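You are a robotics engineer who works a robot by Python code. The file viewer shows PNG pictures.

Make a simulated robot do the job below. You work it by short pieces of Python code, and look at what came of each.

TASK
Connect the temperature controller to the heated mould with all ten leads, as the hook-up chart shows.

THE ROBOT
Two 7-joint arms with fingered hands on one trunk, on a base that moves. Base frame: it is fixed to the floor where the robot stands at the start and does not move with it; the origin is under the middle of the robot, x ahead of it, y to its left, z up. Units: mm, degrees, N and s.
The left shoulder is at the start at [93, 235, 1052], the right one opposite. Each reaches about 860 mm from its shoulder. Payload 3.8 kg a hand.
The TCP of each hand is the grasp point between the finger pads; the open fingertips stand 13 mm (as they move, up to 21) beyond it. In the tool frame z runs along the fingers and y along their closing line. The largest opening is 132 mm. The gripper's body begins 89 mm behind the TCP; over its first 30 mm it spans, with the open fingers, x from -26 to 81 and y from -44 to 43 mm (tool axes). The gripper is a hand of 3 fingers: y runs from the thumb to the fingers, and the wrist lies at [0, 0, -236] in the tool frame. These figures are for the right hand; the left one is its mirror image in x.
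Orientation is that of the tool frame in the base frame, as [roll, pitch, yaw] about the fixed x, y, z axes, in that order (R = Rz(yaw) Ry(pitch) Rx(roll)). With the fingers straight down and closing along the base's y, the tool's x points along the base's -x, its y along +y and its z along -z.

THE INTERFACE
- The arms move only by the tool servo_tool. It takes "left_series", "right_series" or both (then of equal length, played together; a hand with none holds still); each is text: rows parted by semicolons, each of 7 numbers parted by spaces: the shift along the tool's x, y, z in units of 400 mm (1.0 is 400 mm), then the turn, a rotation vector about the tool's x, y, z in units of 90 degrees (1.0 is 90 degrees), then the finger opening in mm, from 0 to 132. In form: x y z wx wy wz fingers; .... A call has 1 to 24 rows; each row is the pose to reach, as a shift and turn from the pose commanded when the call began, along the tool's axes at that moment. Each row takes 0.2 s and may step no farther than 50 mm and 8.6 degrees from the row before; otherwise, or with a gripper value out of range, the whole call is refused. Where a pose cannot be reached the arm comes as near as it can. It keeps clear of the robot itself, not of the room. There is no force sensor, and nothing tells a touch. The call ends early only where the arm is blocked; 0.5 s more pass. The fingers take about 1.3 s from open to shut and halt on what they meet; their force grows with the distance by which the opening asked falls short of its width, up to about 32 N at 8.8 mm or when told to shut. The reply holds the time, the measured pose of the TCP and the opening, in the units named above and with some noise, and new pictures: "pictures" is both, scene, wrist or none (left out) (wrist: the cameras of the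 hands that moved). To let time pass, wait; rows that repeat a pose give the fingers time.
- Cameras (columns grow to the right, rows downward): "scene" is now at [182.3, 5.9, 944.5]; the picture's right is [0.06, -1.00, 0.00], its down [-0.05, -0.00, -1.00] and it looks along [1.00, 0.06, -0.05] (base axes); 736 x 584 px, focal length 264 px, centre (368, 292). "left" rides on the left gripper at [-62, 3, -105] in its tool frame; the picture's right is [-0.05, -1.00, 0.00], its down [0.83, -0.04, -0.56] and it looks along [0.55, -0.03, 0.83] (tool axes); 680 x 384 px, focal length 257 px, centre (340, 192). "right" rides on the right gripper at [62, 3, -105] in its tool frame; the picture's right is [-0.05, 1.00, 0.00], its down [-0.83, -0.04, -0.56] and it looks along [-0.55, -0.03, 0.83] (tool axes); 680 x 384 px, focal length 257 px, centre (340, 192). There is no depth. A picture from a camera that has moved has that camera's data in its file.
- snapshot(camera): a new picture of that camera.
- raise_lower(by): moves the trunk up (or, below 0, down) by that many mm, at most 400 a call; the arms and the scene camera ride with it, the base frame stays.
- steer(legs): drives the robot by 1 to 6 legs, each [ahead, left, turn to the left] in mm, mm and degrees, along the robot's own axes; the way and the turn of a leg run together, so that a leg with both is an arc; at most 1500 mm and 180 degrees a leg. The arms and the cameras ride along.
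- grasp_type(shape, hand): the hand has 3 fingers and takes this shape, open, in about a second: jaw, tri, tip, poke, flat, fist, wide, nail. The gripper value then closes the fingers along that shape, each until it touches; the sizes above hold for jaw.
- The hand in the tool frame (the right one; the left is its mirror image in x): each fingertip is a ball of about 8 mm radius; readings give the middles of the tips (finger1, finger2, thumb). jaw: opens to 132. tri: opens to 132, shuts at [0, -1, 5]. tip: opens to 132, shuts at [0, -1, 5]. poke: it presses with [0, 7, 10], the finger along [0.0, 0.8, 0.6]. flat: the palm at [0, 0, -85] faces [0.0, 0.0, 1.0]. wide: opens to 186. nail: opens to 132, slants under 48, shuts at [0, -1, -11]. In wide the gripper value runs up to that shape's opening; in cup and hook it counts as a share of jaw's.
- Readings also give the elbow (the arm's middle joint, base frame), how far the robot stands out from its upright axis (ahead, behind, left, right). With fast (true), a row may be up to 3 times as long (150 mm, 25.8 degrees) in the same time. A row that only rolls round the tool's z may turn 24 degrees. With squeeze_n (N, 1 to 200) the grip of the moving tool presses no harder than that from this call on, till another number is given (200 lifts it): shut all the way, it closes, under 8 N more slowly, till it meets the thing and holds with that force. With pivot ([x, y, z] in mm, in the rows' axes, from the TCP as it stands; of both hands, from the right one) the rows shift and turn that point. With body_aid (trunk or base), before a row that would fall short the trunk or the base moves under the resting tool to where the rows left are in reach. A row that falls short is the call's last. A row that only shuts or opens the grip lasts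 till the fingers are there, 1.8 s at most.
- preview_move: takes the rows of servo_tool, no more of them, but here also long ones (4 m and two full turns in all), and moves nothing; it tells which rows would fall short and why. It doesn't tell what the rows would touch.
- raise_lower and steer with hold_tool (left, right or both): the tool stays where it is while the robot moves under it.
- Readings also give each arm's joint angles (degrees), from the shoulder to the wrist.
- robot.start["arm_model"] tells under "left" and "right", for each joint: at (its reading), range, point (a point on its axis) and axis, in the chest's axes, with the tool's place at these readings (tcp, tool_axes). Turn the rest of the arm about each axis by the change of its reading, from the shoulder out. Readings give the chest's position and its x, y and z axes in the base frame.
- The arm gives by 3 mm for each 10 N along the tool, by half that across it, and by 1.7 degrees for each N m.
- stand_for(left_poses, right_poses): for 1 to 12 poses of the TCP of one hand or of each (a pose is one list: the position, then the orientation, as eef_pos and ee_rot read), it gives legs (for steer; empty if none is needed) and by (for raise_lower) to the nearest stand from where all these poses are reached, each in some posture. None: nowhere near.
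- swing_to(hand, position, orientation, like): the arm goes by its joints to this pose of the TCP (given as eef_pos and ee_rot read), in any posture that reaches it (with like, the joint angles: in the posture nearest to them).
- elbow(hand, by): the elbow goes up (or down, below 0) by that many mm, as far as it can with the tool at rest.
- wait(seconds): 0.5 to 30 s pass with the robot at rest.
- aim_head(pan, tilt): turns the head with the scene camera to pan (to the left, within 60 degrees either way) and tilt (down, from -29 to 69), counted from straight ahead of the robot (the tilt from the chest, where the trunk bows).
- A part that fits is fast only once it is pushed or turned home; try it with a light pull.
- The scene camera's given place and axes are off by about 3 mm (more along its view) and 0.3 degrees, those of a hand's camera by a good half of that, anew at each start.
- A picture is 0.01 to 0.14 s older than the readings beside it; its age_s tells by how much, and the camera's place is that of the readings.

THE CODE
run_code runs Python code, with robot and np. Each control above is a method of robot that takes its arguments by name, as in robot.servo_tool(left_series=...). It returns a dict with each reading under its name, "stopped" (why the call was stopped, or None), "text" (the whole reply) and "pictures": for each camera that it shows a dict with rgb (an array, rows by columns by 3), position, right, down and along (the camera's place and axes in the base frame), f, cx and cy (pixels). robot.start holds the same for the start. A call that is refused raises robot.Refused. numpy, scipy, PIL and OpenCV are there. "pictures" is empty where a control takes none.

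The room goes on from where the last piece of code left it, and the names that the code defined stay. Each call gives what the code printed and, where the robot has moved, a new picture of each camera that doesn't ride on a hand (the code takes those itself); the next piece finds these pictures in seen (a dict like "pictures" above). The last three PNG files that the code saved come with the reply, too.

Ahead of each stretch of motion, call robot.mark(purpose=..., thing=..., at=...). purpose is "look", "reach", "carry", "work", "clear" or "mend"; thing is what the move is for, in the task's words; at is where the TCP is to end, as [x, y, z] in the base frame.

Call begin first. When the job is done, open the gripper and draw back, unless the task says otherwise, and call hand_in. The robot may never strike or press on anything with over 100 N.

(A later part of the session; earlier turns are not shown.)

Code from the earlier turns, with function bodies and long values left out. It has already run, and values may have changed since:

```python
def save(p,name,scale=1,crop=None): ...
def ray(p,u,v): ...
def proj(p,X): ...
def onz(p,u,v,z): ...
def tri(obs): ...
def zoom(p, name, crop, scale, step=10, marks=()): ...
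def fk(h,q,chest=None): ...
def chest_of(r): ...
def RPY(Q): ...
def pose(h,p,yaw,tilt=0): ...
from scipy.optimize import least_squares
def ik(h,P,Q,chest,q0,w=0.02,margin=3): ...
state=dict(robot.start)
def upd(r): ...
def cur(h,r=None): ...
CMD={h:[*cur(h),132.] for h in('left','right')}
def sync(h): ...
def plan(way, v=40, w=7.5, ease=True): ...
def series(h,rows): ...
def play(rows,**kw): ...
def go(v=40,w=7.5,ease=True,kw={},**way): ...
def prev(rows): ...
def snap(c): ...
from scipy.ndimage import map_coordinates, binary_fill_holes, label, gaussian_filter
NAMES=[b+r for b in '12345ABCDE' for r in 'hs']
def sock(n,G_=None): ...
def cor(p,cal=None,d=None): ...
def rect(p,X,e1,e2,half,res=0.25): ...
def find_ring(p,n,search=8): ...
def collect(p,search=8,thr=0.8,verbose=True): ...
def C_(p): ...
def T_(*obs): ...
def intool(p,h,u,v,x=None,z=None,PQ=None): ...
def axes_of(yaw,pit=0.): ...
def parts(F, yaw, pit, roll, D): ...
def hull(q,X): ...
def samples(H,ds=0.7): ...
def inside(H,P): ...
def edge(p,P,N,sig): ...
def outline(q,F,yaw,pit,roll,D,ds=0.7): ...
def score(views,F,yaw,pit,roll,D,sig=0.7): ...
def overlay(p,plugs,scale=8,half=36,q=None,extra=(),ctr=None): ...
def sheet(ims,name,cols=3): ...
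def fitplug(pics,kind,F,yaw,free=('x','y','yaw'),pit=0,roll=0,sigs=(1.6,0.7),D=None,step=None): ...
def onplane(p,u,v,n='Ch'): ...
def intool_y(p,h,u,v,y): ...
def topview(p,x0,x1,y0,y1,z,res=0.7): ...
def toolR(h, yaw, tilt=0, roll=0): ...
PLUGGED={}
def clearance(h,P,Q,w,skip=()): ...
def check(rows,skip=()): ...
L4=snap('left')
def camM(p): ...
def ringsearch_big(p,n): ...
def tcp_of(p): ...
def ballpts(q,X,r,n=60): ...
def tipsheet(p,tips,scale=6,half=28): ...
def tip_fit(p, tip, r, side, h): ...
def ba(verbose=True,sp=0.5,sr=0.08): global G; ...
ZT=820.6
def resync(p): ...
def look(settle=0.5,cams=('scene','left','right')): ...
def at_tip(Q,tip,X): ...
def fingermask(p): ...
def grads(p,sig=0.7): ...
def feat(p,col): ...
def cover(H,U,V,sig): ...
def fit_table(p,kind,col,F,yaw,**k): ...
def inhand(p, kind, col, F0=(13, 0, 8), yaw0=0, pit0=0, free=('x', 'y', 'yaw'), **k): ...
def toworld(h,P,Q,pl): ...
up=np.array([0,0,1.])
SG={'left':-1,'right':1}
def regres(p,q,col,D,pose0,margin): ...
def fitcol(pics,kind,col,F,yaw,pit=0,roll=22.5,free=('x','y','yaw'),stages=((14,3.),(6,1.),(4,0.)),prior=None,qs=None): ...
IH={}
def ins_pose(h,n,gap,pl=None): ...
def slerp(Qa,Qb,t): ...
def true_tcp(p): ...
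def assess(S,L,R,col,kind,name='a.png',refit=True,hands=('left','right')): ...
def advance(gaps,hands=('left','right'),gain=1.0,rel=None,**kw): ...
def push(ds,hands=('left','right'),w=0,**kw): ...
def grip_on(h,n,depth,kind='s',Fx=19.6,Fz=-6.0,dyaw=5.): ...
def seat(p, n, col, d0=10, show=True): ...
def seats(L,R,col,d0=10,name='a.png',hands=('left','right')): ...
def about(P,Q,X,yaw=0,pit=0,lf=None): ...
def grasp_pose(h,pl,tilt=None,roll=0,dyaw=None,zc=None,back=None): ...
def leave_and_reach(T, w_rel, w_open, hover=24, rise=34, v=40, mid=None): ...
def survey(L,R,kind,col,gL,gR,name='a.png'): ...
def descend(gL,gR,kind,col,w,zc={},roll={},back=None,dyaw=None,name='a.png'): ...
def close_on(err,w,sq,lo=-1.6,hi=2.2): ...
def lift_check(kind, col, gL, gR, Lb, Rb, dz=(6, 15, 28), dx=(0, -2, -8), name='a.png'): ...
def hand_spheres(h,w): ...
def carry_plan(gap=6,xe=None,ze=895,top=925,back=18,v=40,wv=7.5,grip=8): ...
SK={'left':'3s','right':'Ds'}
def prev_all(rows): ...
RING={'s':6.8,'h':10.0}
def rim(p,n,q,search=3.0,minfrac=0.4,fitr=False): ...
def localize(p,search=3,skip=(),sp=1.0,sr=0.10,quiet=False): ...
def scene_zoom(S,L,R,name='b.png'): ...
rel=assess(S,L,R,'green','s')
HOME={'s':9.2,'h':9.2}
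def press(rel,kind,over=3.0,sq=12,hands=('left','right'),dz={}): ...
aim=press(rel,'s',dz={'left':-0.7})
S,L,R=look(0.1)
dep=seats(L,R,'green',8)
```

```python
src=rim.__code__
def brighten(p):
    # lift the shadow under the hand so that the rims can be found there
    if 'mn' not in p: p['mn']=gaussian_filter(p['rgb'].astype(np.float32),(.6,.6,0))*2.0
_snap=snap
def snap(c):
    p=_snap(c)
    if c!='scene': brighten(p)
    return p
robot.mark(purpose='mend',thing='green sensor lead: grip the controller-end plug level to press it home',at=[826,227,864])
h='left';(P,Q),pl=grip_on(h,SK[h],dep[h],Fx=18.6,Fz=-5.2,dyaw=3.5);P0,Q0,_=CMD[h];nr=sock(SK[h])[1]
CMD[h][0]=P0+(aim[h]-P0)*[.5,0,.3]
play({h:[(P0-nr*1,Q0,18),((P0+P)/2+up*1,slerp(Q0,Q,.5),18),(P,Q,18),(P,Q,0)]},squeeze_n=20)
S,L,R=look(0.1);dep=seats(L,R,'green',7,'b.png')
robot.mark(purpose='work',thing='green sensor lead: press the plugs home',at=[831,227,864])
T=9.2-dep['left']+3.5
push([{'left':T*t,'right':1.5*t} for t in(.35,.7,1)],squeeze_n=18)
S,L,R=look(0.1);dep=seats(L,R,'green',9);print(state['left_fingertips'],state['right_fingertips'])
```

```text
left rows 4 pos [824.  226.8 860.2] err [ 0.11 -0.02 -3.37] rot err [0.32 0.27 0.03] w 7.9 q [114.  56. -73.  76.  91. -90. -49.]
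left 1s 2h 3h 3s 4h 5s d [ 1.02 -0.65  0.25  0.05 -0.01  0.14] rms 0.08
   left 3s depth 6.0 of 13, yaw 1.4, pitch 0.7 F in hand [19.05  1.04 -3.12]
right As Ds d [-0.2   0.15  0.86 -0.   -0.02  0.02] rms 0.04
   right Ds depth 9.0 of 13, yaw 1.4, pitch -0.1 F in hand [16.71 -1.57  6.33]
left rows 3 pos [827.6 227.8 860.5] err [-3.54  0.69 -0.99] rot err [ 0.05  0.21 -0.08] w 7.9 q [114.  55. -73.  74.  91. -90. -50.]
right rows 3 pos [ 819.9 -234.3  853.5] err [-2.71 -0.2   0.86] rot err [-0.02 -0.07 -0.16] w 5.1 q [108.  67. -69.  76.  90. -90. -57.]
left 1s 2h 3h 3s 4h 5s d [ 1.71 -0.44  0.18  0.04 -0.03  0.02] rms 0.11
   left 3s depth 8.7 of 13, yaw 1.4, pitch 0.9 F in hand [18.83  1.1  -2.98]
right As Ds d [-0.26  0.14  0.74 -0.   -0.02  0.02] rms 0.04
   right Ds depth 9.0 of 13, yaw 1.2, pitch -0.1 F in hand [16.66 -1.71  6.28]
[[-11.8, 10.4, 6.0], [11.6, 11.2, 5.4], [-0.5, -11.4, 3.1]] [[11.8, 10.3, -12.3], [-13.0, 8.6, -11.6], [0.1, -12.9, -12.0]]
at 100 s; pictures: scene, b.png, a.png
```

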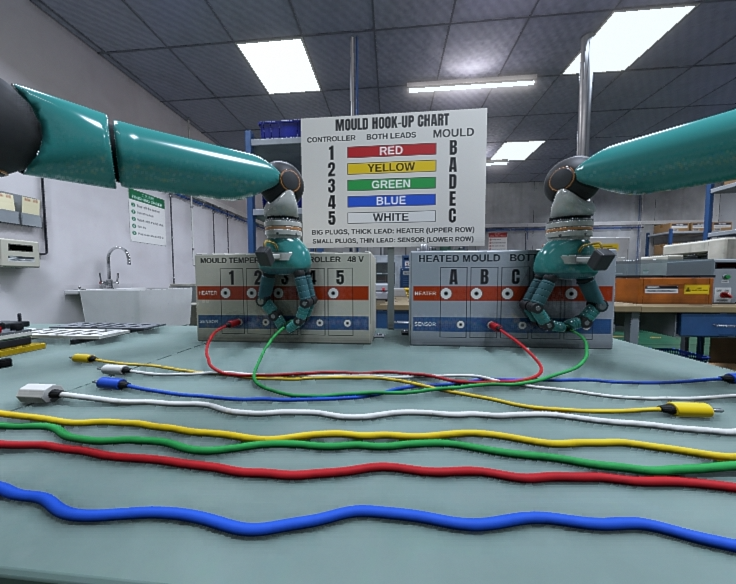

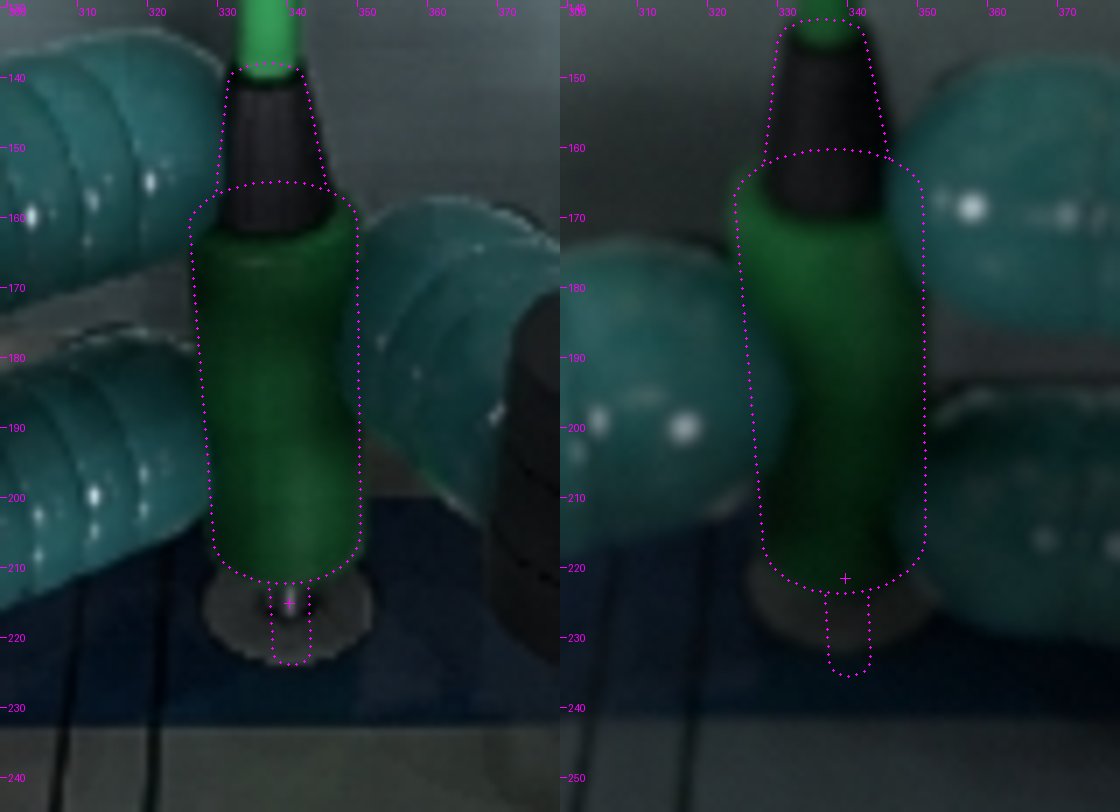

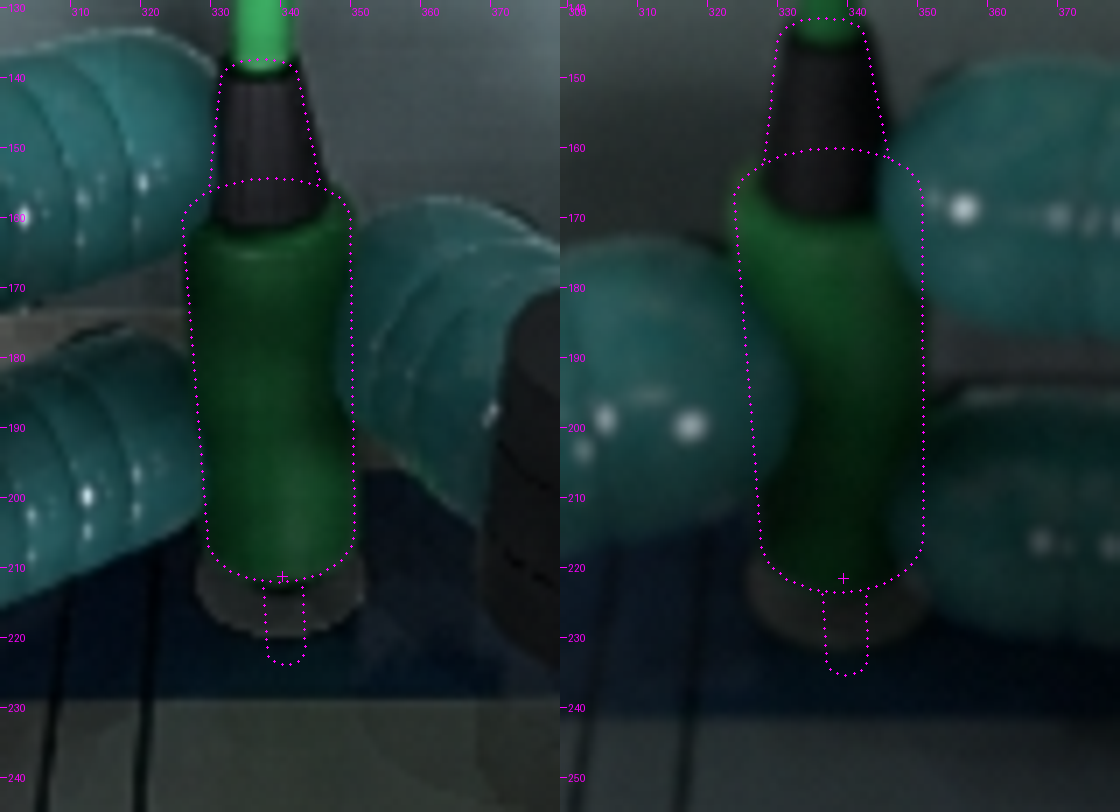

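```python
def pull_test(load,col,d0=9,sq=2):
    robot.mark(purpose='work',thing=col+' lead: light pull on both plugs',at=[float(x) for x in CMD['right'][0]-[4,0,0]])
    for h in load: CMD[h][0]=CMD[h][0]+sock(SK[h])[1]*load[h]    # where the command stands
    push([{h:-max(load[h]-0.8,0) for h in load}])
    push([0,-2,-4.5],squeeze_n=sq)
    S,L,R=look(0.1);return S,L,R,seats(L,R,col,d0)
S,L,R,dep=pull_test({'left':3.8,'right':4.7},'green')
```

```text
left rows 1 pos [827.3 227.7 860.7] err [-0.84  0.49 -0.8 ] rot err [-0.03 -0.1   0.04] w 7.9 q [114.  55. -73.  75.  90. -90. -49.]
right rows 1 pos [ 819.8 -234.1  853.2] err [-2.11 -0.18  0.52] rot err [-0.01 -0.03 -0.11] w 5.0 q [108.  67. -69.  77.  90. -90. -56.]
left rows 3 pos [825.6 226.3 861.7] err [ 1.96 -1.01  0.2 ] rot err [-0.16 -0.49  0.24] w 7.9 q [114.  56. -74.  76.  91. -89. -48.]
right rows 3 pos [ 819.1 -233.4  852.6] err [ 1.69  0.42 -0.08] rot err [ 0.1  -0.12 -0.2 ] w 5.2 q [107.  67. -69.  78.  90. -90. -56.]
left 1s 2h 3h 3s 4h 5s d [ 1.04  0.07  0.02  0.02 -0.04  0.  ] rms 0.07
   left 3s depth 8.4 of 13, yaw 0.4, pitch 0.8 F in hand [19.99  0.99 -3.17]
right As Ds d [ 0.86  0.6   0.46 -0.01  0.   -0.02] rms 0.05
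   right Ds depth 8.0 of 13, yaw 1.0, pitch 0.5 F in hand [17.19 -1.95  6.44]
at 101 s; pictures: scene, a.png
```

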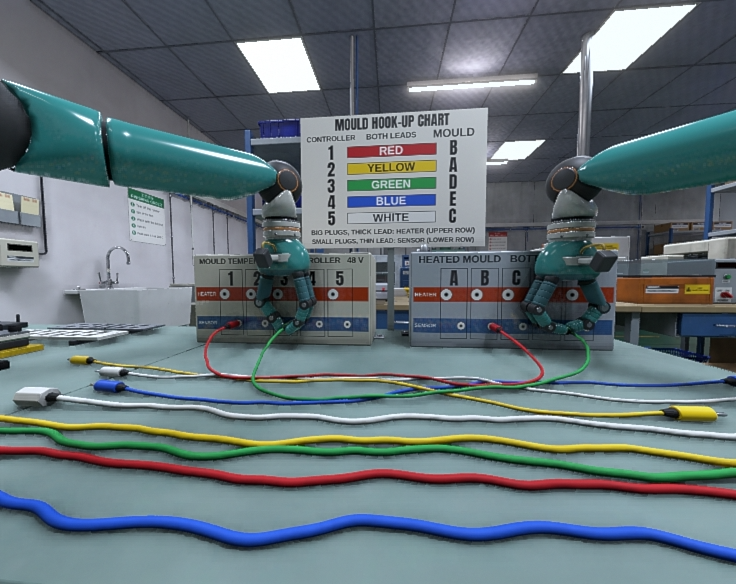

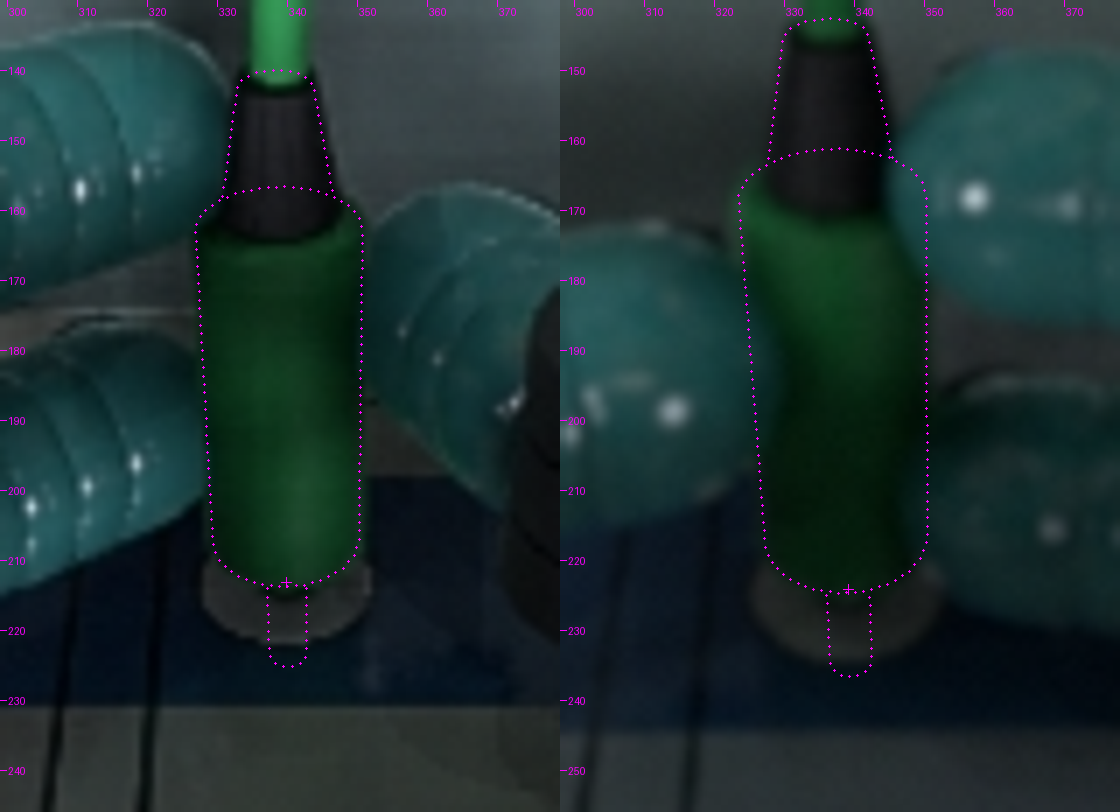

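```python
robot.mark(purpose='clear',thing='green sensor lead',at=[790,-234,890])
push([0],w=19,squeeze_n=200)
S,L,R=look(0.2);dep=seats(L,R,'green',9)
```

```text
left rows 1 pos [823.3 226.7 861.2] err [-2.56 -0.75 -0.23] rot err [0.06 0.08 0.08] w 18.9 q [114.  56. -74.  77.  91. -89. -48.]
right rows 1 pos [ 816.4 -233.2  853.1] err [-3.19  0.41  0.68] rot err [ 0.02  0.01 -0.08] w 17.7 q [107.  67. -69.  78.  90. -90. -56.]
left 1s 2h 3h 3s 4h 5s d [ 1.26  0.72  0.44  0.03 -0.03  0.12] rms 0.15
   left 3s depth 8.6 of 13, yaw 0.1, pitch 0.6 F in hand [22.18  1.3  -3.65]
right As Ds d [-0.87  0.83  0.04 -0.02 -0.02  0.03] rms 0.03
   right Ds depth 8.4 of 13, yaw 0.6, pitch 1.2 F in hand [18.6  -1.88  6.45]
at 103 s; pictures: scene, a.png
```

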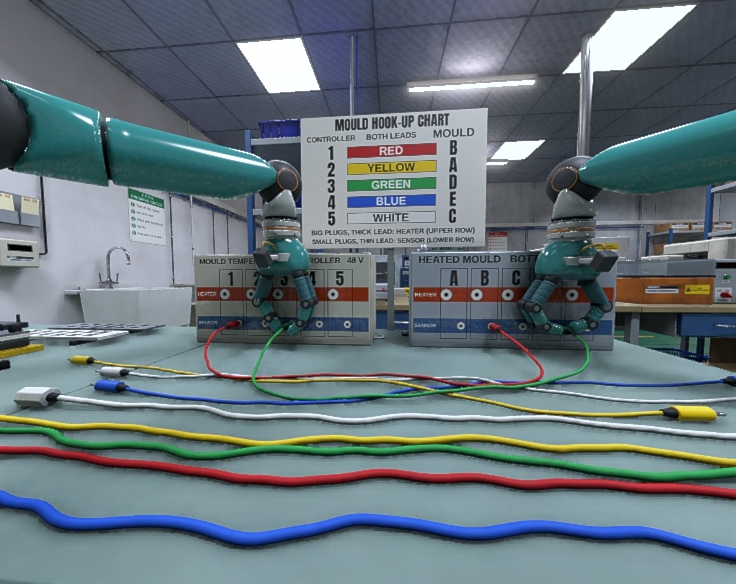

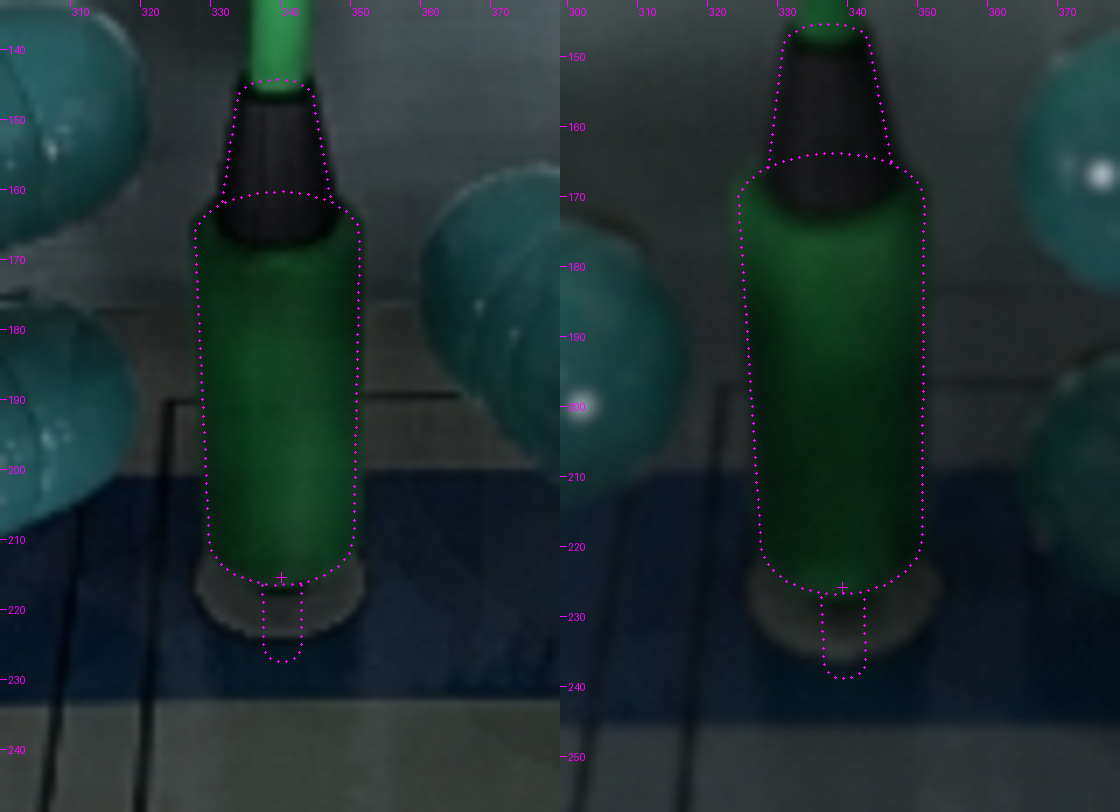

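```python
PLUGGED.update({'3s':'green','Ds':'green'})
wL,s=fit_table(L4,'s','white',(683,404),87);wR=(np.array([651.5,-331.5,826.15]),-88.5);print(wL[:2])
ZS=ZT+11.3
T={'left':grasp_pose('left',wL,zc=ZS),'right':grasp_pose('right',wR,zc=ZS)}
way={h:[(CMD[h][0]+[-7,0,20],CMD[h][1],19),(CMD[h][0]+[-40,0,50 if h=='right' else 42],CMD[h][1],19)] for h in SG}
rows=plan(way,v=[14,25]);check(rows,skip=tuple(SK.values()));play(rows)
r=upd(robot.grasp_type(shape='jaw',hand='right'));CMD['right'][2]=132
robot.mark(purpose='reach',thing='white sensor lead, both plugs',at=[float(x) for x in T['right'][0]])
way={}
for h,(P1,Q1) in T.items():
    P0,Q0,_=CMD[h];H=P1+up*26;c=P0+(H-P0)*.5;c[2]=905;d=P0+(H-P0)*.93;d[2]=H[2]+18
    way[h]=[(c,slerp(Q0,Q1,.5),18),(d,slerp(Q0,Q1,.95),18),(H,Q1,18)]
rows=plan(way,v=[40,40,18]);check(rows);play(rows)
S,L,R=look();wL,wR=survey(L,R,'s','white',wL,wR);save(L,'l.png',1.5);save(R,'r.png',1.5)
```

```text
(array([683.2 , 410.99, 826.15]), np.float64(84.30804041053008))
left min clearance {'table': (np.float64(36.5), 0), 'ctl': (np.float64(9.4), 0), 'mould': (np.float64(164.4), 0), 'plugs': (np.float64(62.7), 0)}
right min clearance {'table': (np.float64(42.0), 0), 'ctl': (np.float64(247.7), 0), 'mould': (np.float64(3.8), 0), 'plugs': (np.float64(49.9), 0)}
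left rows 4 pos [784.3 227.4 902.6] err [ 0.43  0.06 -1.16] rot err [ 0.01 -0.06 -0.03] w 18.9 q [116.  61. -71.  88.  93. -93. -42.]
right rows 4 pos [ 776.2 -233.6  901.5] err [-2.41  0.09 -0.79] rot err [-0.03 -0.18 -0.12] w 17.7 q [109.  74. -66.  89.  94. -95. -50.]
left min clearance {'table': (np.float64(23.7), 14), 'ctl': (np.float64(51.6), 0), 'mould': (np.float64(181.8), 0), 'plugs': (np.float64(37.1), 0)}
right min clearance {'table': (np.float64(23.7), 14), 'ctl': (np.float64(250.9), 0), 'mould': (np.float64(46.8), 0), 'plugs': (np.float64(44.7), 3)}
left rows 15 pos [684.1 392.8 859.5] err [2.74 0.22 1.6 ] rot err [ 0.03  0.2  -0.2 ] w 18.9 q [108.  91. -76. 108.  98. -87.  34.]
right rows 15 pos [ 650.3 -314.5  856.7] err [-0.7  -1.49 -1.2 ] rot err [ 0.22 -0.28  0.02] w 18.4 q [100.  98. -69. 115.  98. -86.  37.]
left [682.44 413.21 826.15] 85.3 rms 0.11 | right [ 651.99 -332.52  826.15] -87.4 rms 0.12
at 109 s; pictures: scene, a.png, l.png, r.png
```

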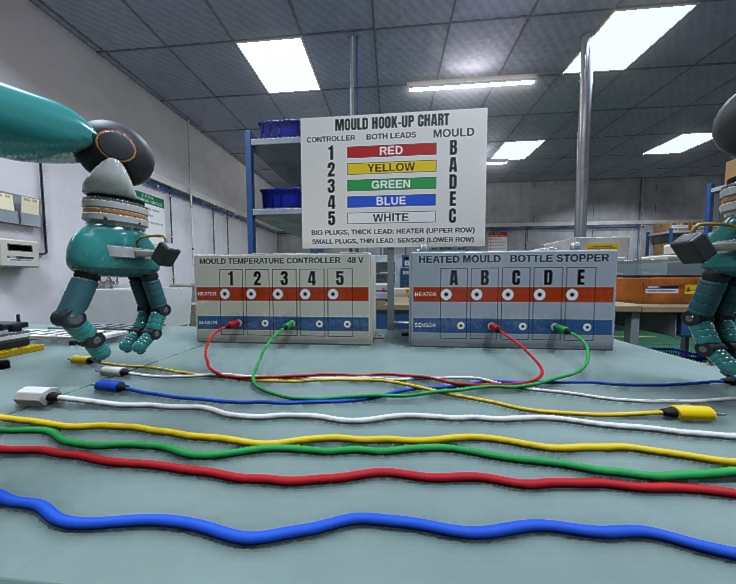

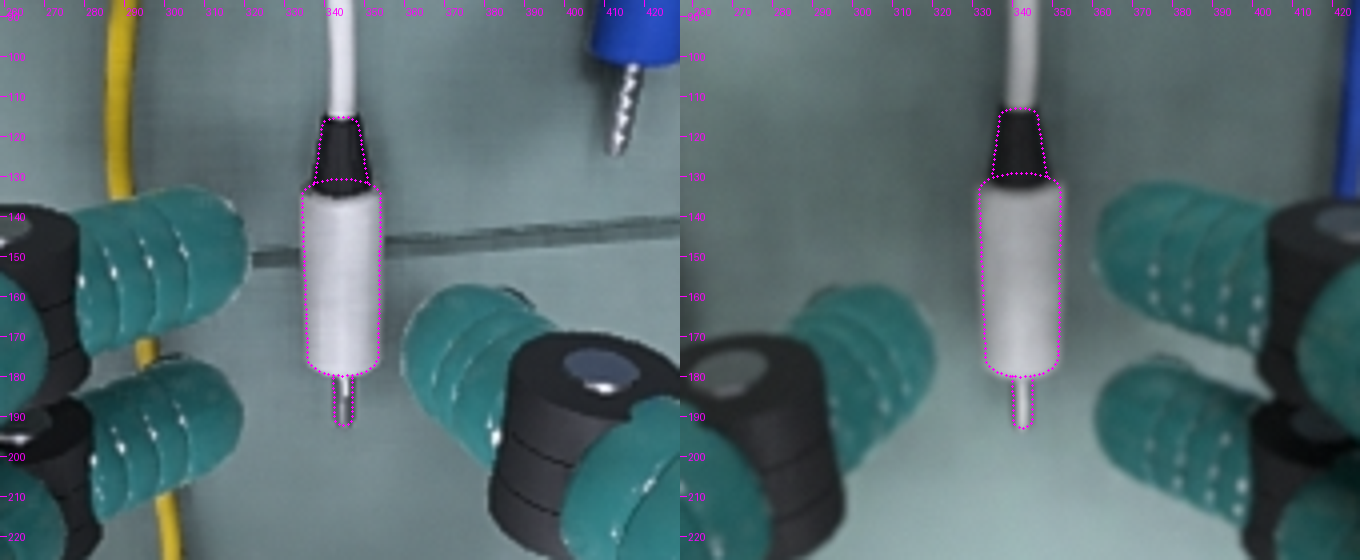

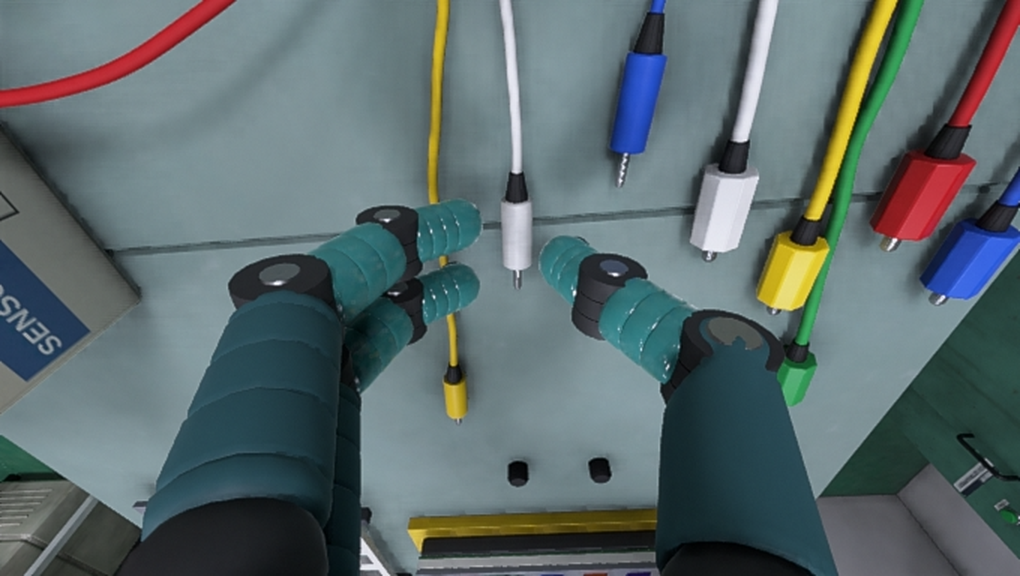

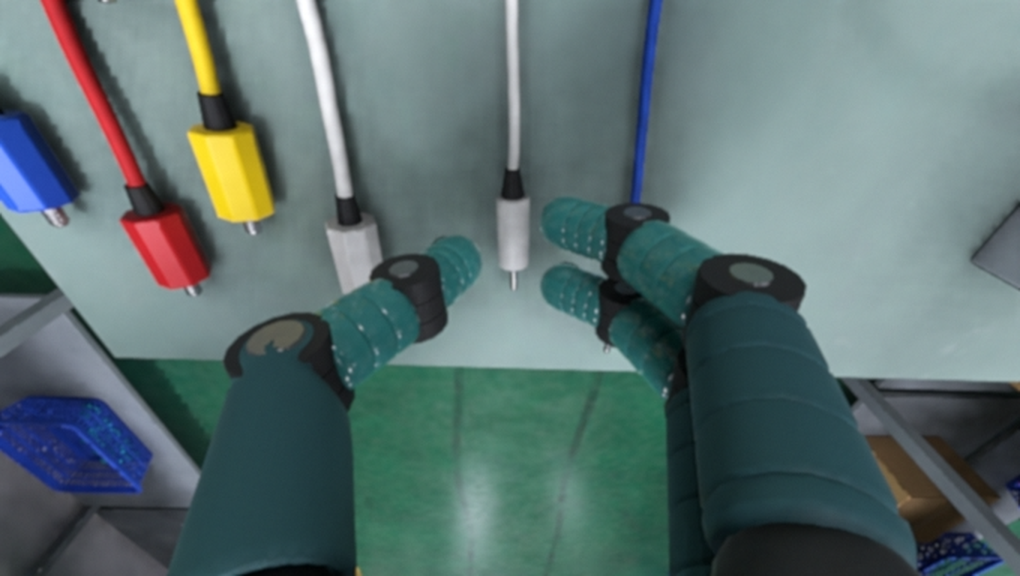

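```python
import inspect
print(wL,wR,ZT, 'ZS' in globals())
from PIL import Image
im=np.concatenate([L['rgb'],R['rgb']],0);Image.fromarray(im).resize((1020,1152),Image.LANCZOS).save('b.png')
a,b=survey(L,R,'s','white',wL,wR)
```

```text
(array([682.44, 413.21, 826.15]), np.float64(85.26722675669023), 0, 22.5, {'L': 27.0, 'r': 5.55, 'pin': 13.0, 'rp': 1.5, 'cl': 10.3, 'c0': 4.0, 'c1': 2.4, 'n': 20}) (array([ 651.99, -332.52,  826.15]), np.float64(-87.44719667449499), 0, 22.5, {'L': 27.0, 'r': 5.55, 'pin': 13.0, 'rp': 1.5, 'cl': 10.3, 'c0': 4.0, 'c1': 2.4, 'n': 20}) 820.6 True
left [682.44 413.21 826.15] 85.3 rms 0.11 | right [ 651.99 -332.52  826.15] -87.4 rms 0.12
at 109 s; pictures: b.png, a.png
```

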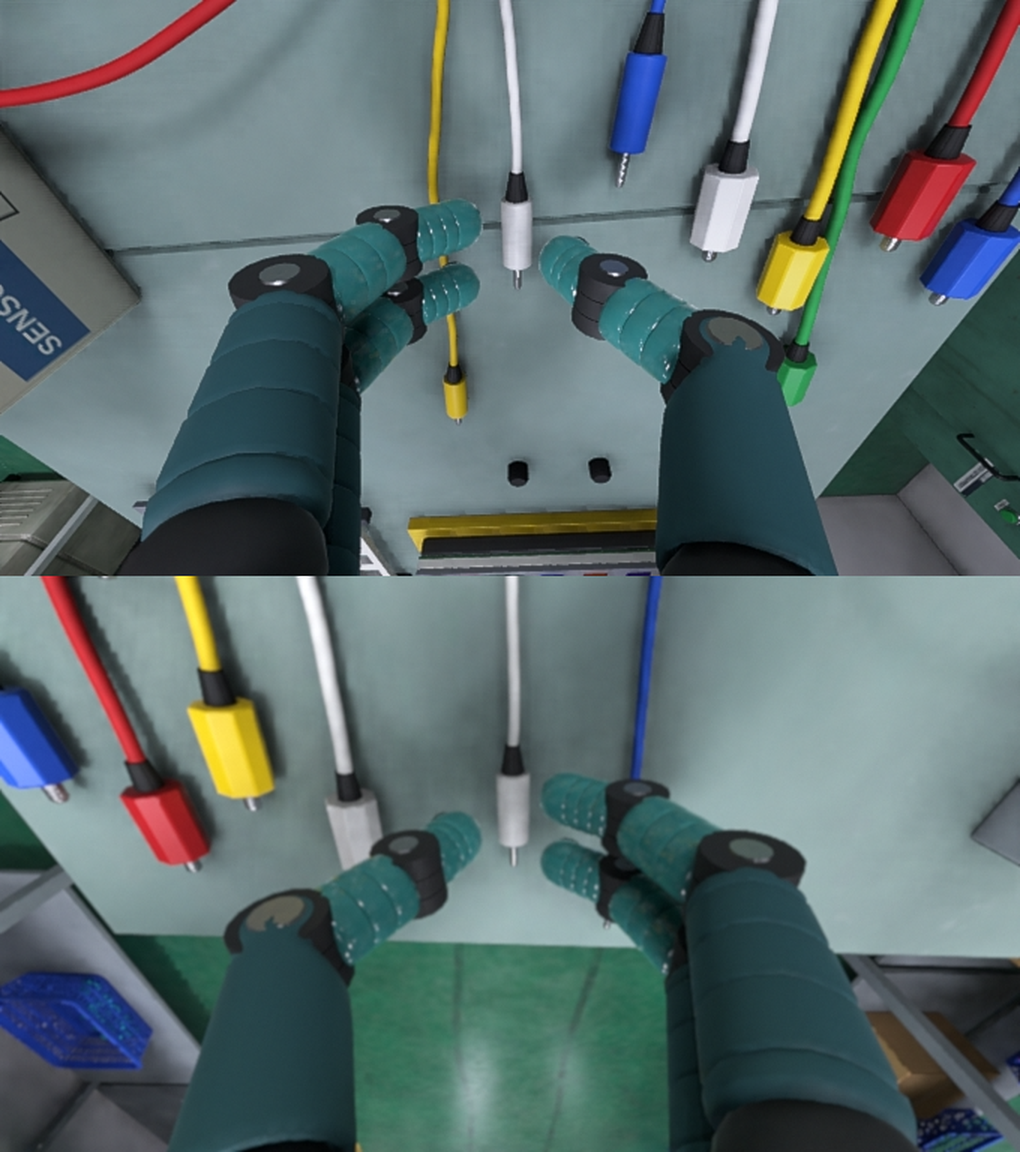

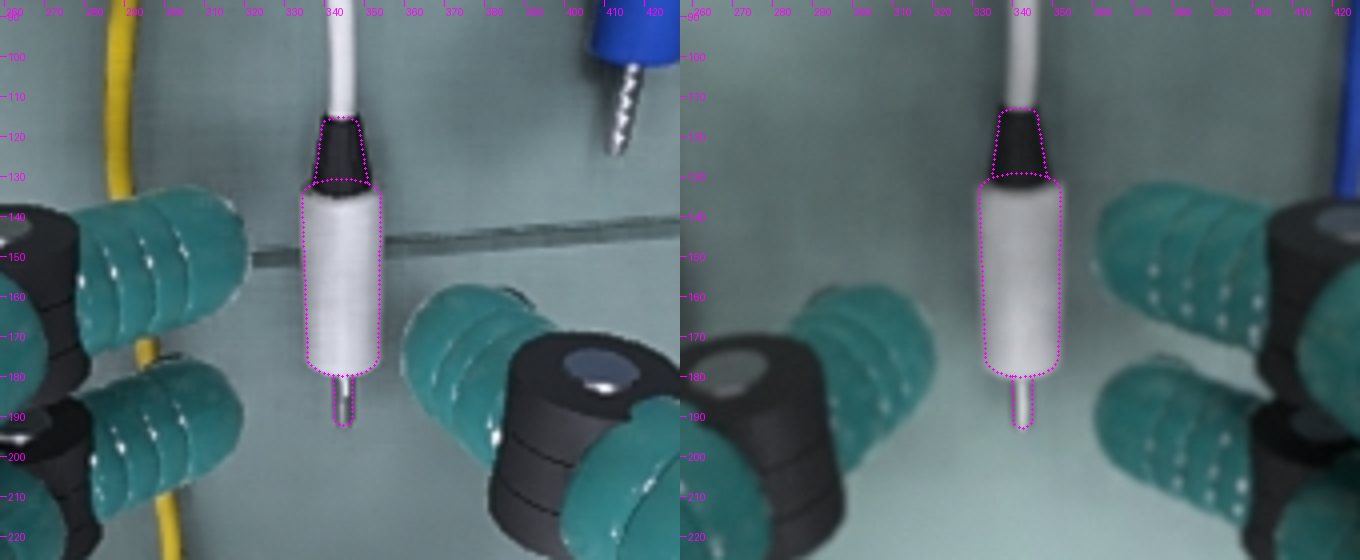

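```python
print(ZS-ZT)
SK={'left':'5s','right':'Cs'}
robot.mark(purpose='reach',thing='white sensor lead: both plugs',at=[float(x) for x in grasp_pose('right',wR,zc=ZS)[0]])
wL,wR,err,L,R=descend(wL,wR,'s','white',18,zc={'left':ZS,'right':ZS})
print(state['left_fingertips'],state['right_fingertips'])
```

```text
11.299999999999955
left rows 4 pos [679.8 394.6 834. ] err [-1.1  -0.17  2.1 ] rot err [-0.05 -0.4  -0.09] w 19.6 q [105.  91. -76. 110.  95. -83.  36.]
right rows 4 pos [ 651.2 -314.1  834.3] err [ 0.05 -0.07  2.4 ] rot err [ 0.23 -0.28  0.06] w 18.9 q [ 98.  97. -70. 115.  96. -83.  37.]
left [683.04 412.79 826.15] 85.2 rms 0.11 | right [ 652.41 -332.05  826.15] -87.7 rms 0.10
   left to go: along 0.6 across -1.3 up -3.0
   right to go: along -0.2 across -0.6 up -2.8
[[-11.9, 17.1, 5.3], [11.3, 17.6, 5.1], [0.1, -18.5, 4.1]] [[12.2, 16.5, 5.4], [-12.5, 16.2, 4.5], [0.5, -17.8, 3.2]]
at 110 s; pictures: scene, a.png
```

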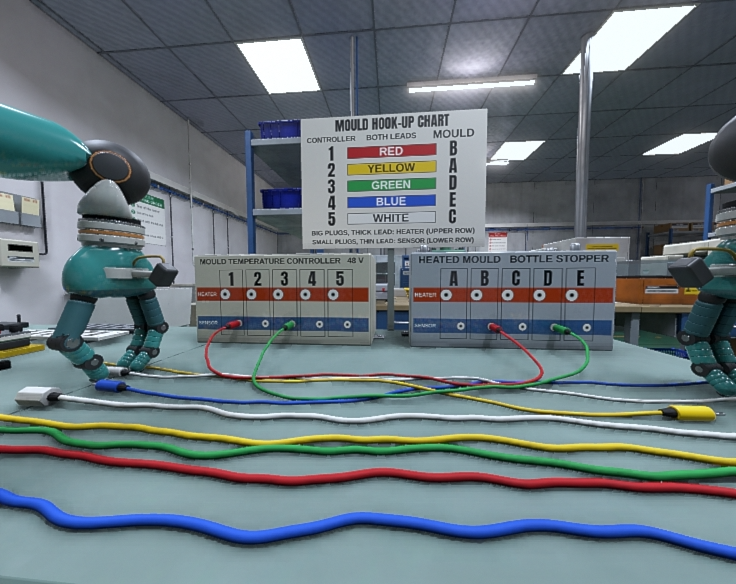

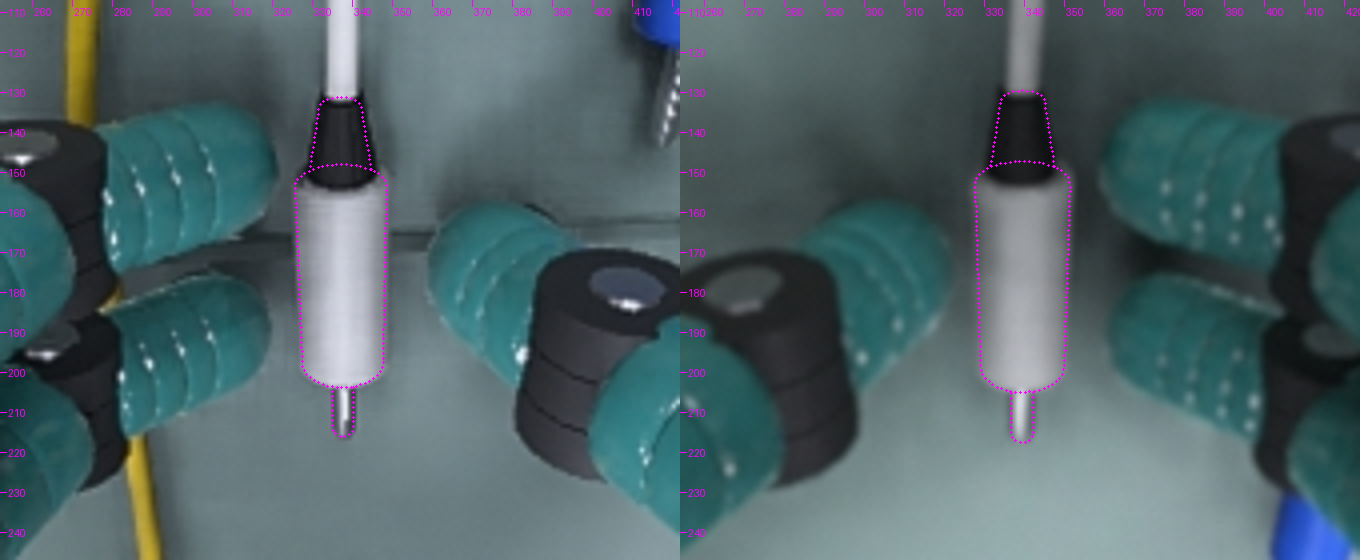

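```python
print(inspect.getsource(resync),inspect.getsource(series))
err={h:(e[0],e[1],0,e[3],e[4]) for h,e in err.items()}
close_on(err,18,9)
S,L,R=look(0.1)
wL2,wR2=survey(L,R,'s','white',wL,wR)
print(state['left_fingertips'],state['right_fingertips'],tcp_of(L)[0],tcp_of(R)[0])
```

```text
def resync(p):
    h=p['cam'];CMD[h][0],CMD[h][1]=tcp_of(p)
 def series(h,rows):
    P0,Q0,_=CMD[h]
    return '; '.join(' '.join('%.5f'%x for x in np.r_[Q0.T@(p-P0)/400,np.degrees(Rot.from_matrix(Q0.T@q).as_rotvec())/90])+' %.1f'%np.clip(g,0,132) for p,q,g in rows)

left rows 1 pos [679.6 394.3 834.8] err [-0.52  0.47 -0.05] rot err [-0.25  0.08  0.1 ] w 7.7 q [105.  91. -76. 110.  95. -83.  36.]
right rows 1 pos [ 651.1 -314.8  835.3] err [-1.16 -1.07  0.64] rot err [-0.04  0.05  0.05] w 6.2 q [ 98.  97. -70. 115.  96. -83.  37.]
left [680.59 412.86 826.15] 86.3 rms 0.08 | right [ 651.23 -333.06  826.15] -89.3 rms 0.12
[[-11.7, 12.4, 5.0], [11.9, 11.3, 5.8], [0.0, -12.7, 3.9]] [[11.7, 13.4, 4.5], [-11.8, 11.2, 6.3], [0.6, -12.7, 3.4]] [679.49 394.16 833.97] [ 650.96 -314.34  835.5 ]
at 111 s; pictures: scene, a.png
```

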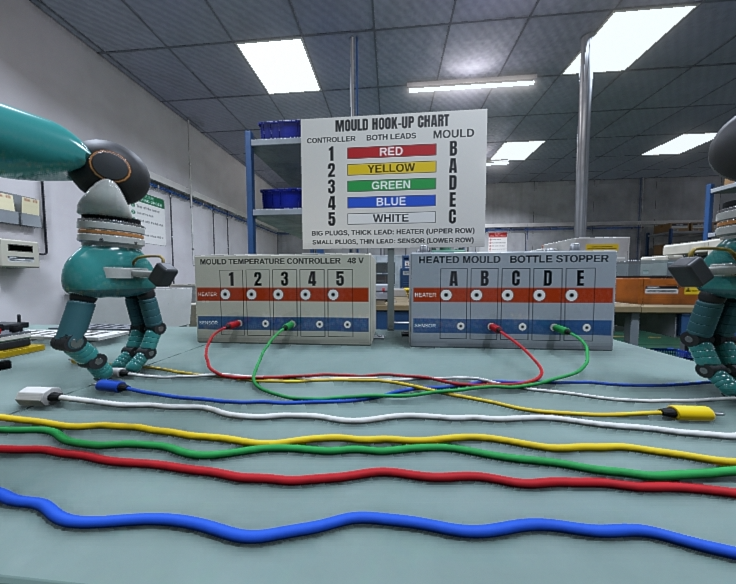

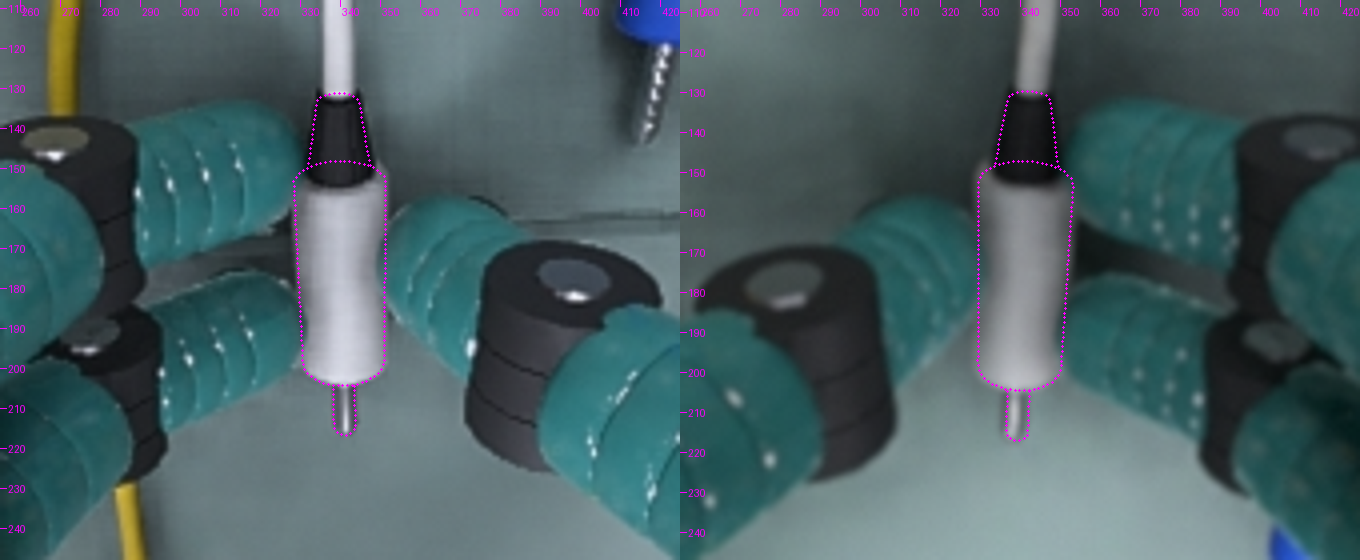

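```python
robot.mark(purpose='carry',thing='white sensor lead to sensor sockets 5 and C',at=[float(x) for x in sock('Cs')[0]-[25,0,-7]])
S,L,R=lift_check('s','white',wL2,wR2,L,R)
topview(S,450,880,-450,500,ZT+2,0.8).save('b.png')
```

```text
left on bench, in hand [18.27  1.46 -8.74] 4.0 -2.9
right on bench, in hand [ 18.2   -1.53 -10.21] -4.7 -2.7
left rows 3 pos [670.2 393.3 858.8] err [-1.29 -0.86 -3.17] rot err [0.21 0.09 0.  ] w 8.2 q [106.  93. -74. 112.  97. -86.  36.]
right rows 3 pos [ 640.8 -313.2  859.9] err [-2.16  1.14 -3.6 ] rot err [-0.22  0.28  0.12] w 7.0 q [100.  99. -68. 117.  98. -86.  37.]
[[-11.7, 12.4, 5.0], [11.9, 10.3, 4.8], [0.3, -11.4, 3.9]] [[11.4, 12.5, 5.0], [-11.7, 9.4, 4.8], [0.1, -11.7, 4.1]]
left lifted [18.29  2.08 -8.74] 6.6 -2.9 rms 0.07
right lifted [ 18.07  -2.38 -10.21] -6.8 -2.7 rms 0.11
at 112 s; pictures: scene, a.png, b.png
```

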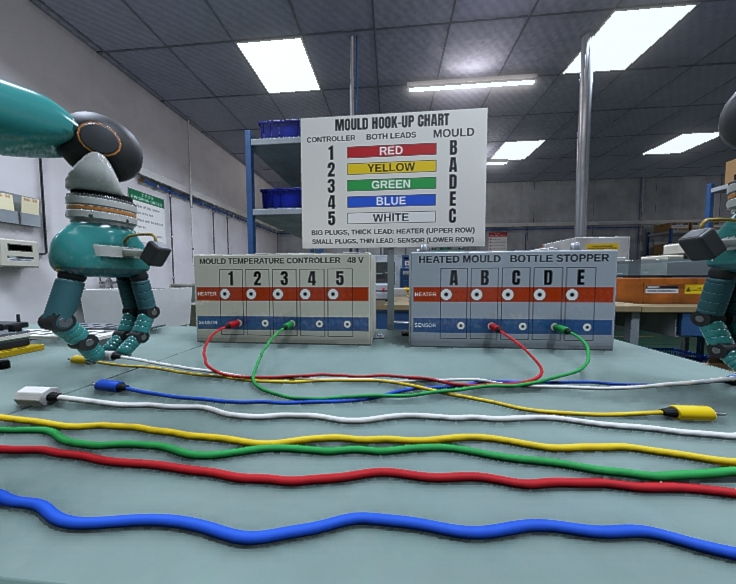

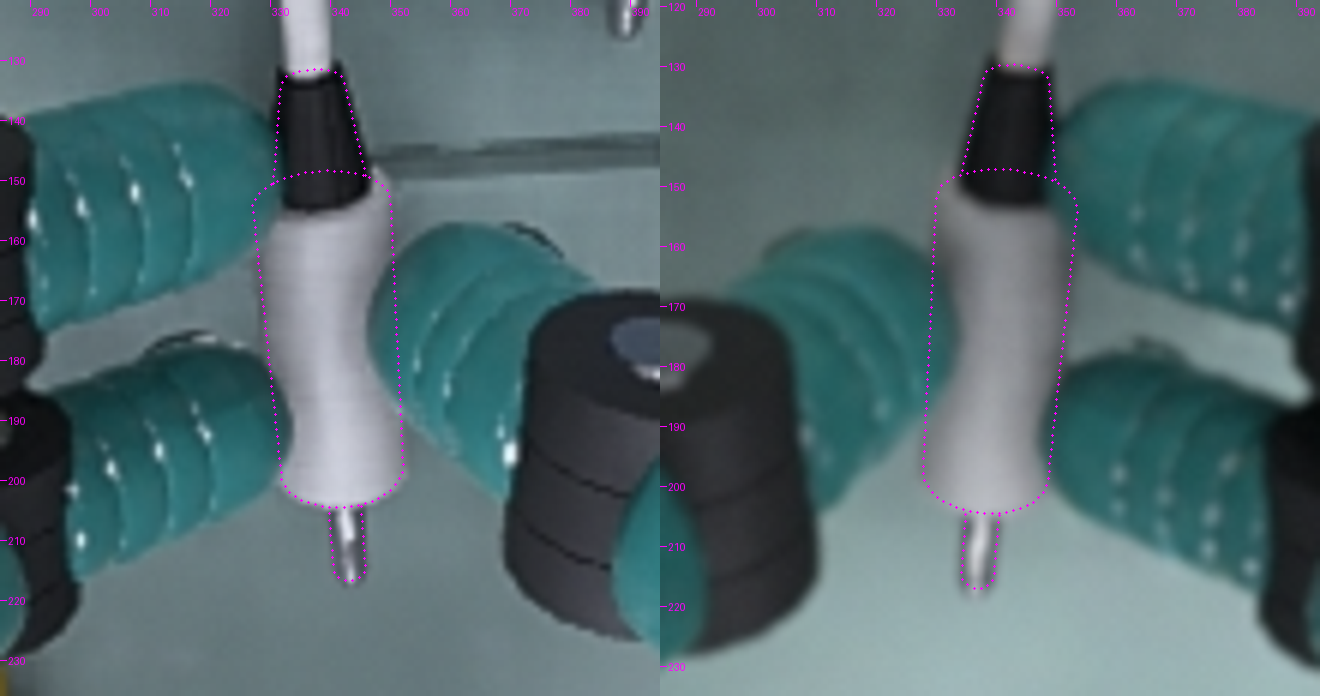

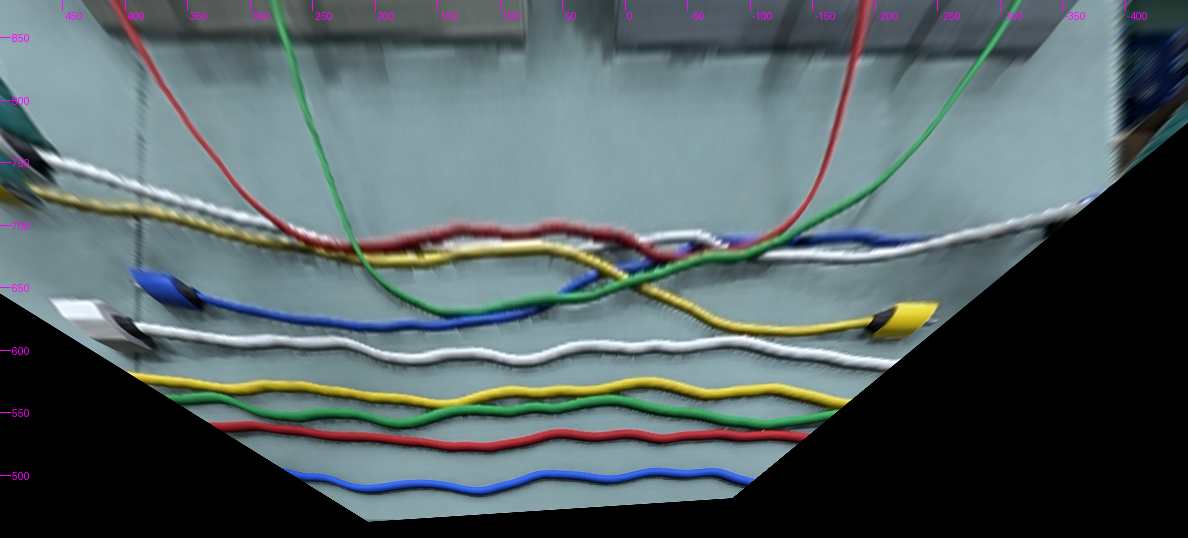

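```python
rows=carry_plan(gap=6,xe={'left':592,'right':588},ze=882,top=922)
print(len(rows['left']),prev_all(rows))
for h in rows: print(h,np.round([r[0] for r in rows[h]]))
```

```text
left min clearance {'table': (np.float64(33.6), 17), 'ctl': (np.float64(13.9), 17), 'mould': (np.float64(69.2), 17), 'plugs': (np.float64(64.1), 17)}
right min clearance {'table': (np.float64(35.1), 17), 'ctl': (np.float64(214.0), 17), 'mould': (np.float64(13.3), 17), 'plugs': (np.float64(18.1), 17)}
every row is in reach
18 True
left [[653. 393. 870.]
 [633. 393. 880.]
 [604. 393. 886.]
 [593. 391. 893.]
 [604. 373. 905.]
 [623. 342. 918.]
 [643. 310. 924.]
 [662. 282. 923.]
 [683. 251. 922.]
 [704. 221. 921.]
 [725. 193. 918.]
 [744. 169. 915.]
 [762. 149. 906.]
 [780. 132. 886.]
 [792. 124. 874.]
 [801. 124. 871.]
 [807. 124. 868.]
 [811. 124. 868.]]
right [[ 631. -313.  871.]
 [ 616. -313.  881.]
 [ 596. -313.  888.]
 [ 589. -312.  895.]
 [ 600. -303.  907.]
 [ 619. -288.  920.]
 [ 639. -273.  925.]
 [ 658. -259.  925.]
 [ 678. -244.  924.]
 [ 699. -229.  922.]
 [ 719. -215.  920.]
 [ 739. -204.  917.]
 [ 757. -194.  907.]
 [ 774. -185.  888.]
 [ 786. -182.  876.]
 [ 795. -182.  872.]
 [ 801. -182.  870.]
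 [ 805. -182.  869.]]
at 112 s; pictures: scene
```

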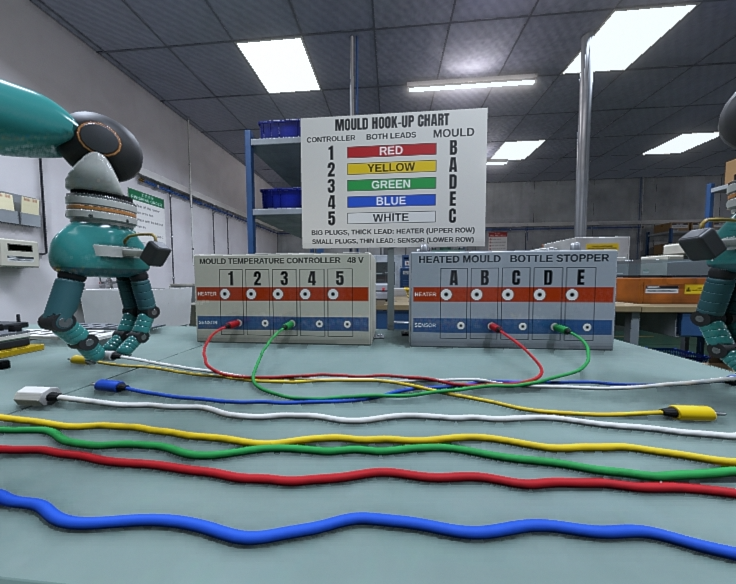

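```python
play(rows)
S,L,R=look(0.4)
rel=assess(S,L,R,'white','s')
scene_zoom(S,L,R)
```

```text
left rows 18 pos [811.5 124.5 867.6] err [ 0.76  0.86 -0.22] rot err [-0.22  0.07 -0.18] w 8.3 q [118.  43. -73.  70.  92. -92. -44.]
right rows 18 pos [ 804.3 -183.8  866.4] err [-0.51 -1.62 -2.96] rot err [-0.31  0.32 -0.26] w 6.3 q [110.  63. -68.  81.  91. -93. -53.]
left 2s 3h 3s 4h 5h 5s As d [ 1.26 -0.05  0.83  0.04  0.05 -0.  ] rms 0.10
   left in hand [18.28  4.88 -8.74] yaw 6.8 pit -2.9 moved [-0.01  2.81  0.  ] rms 0.38 | tip (in,left,up) [-4.32  4.61 -1.08] axis 0.1 -0.2
right Ah Ch Cs Dh Eh Es d [ 0.43  0.47  0.99  0.05 -0.11 -0.  ] rms 0.06
   right in hand [ 17.33  -6.79 -10.21] yaw -13.4 pit -2.7 moved [-0.74 -4.42  0.  ] rms 0.46 | tip (in,left,up) [-5.96 -7.88 -2.76] axis -6.8 -0.3
at 116 s; pictures: scene, a.png, b.png
```

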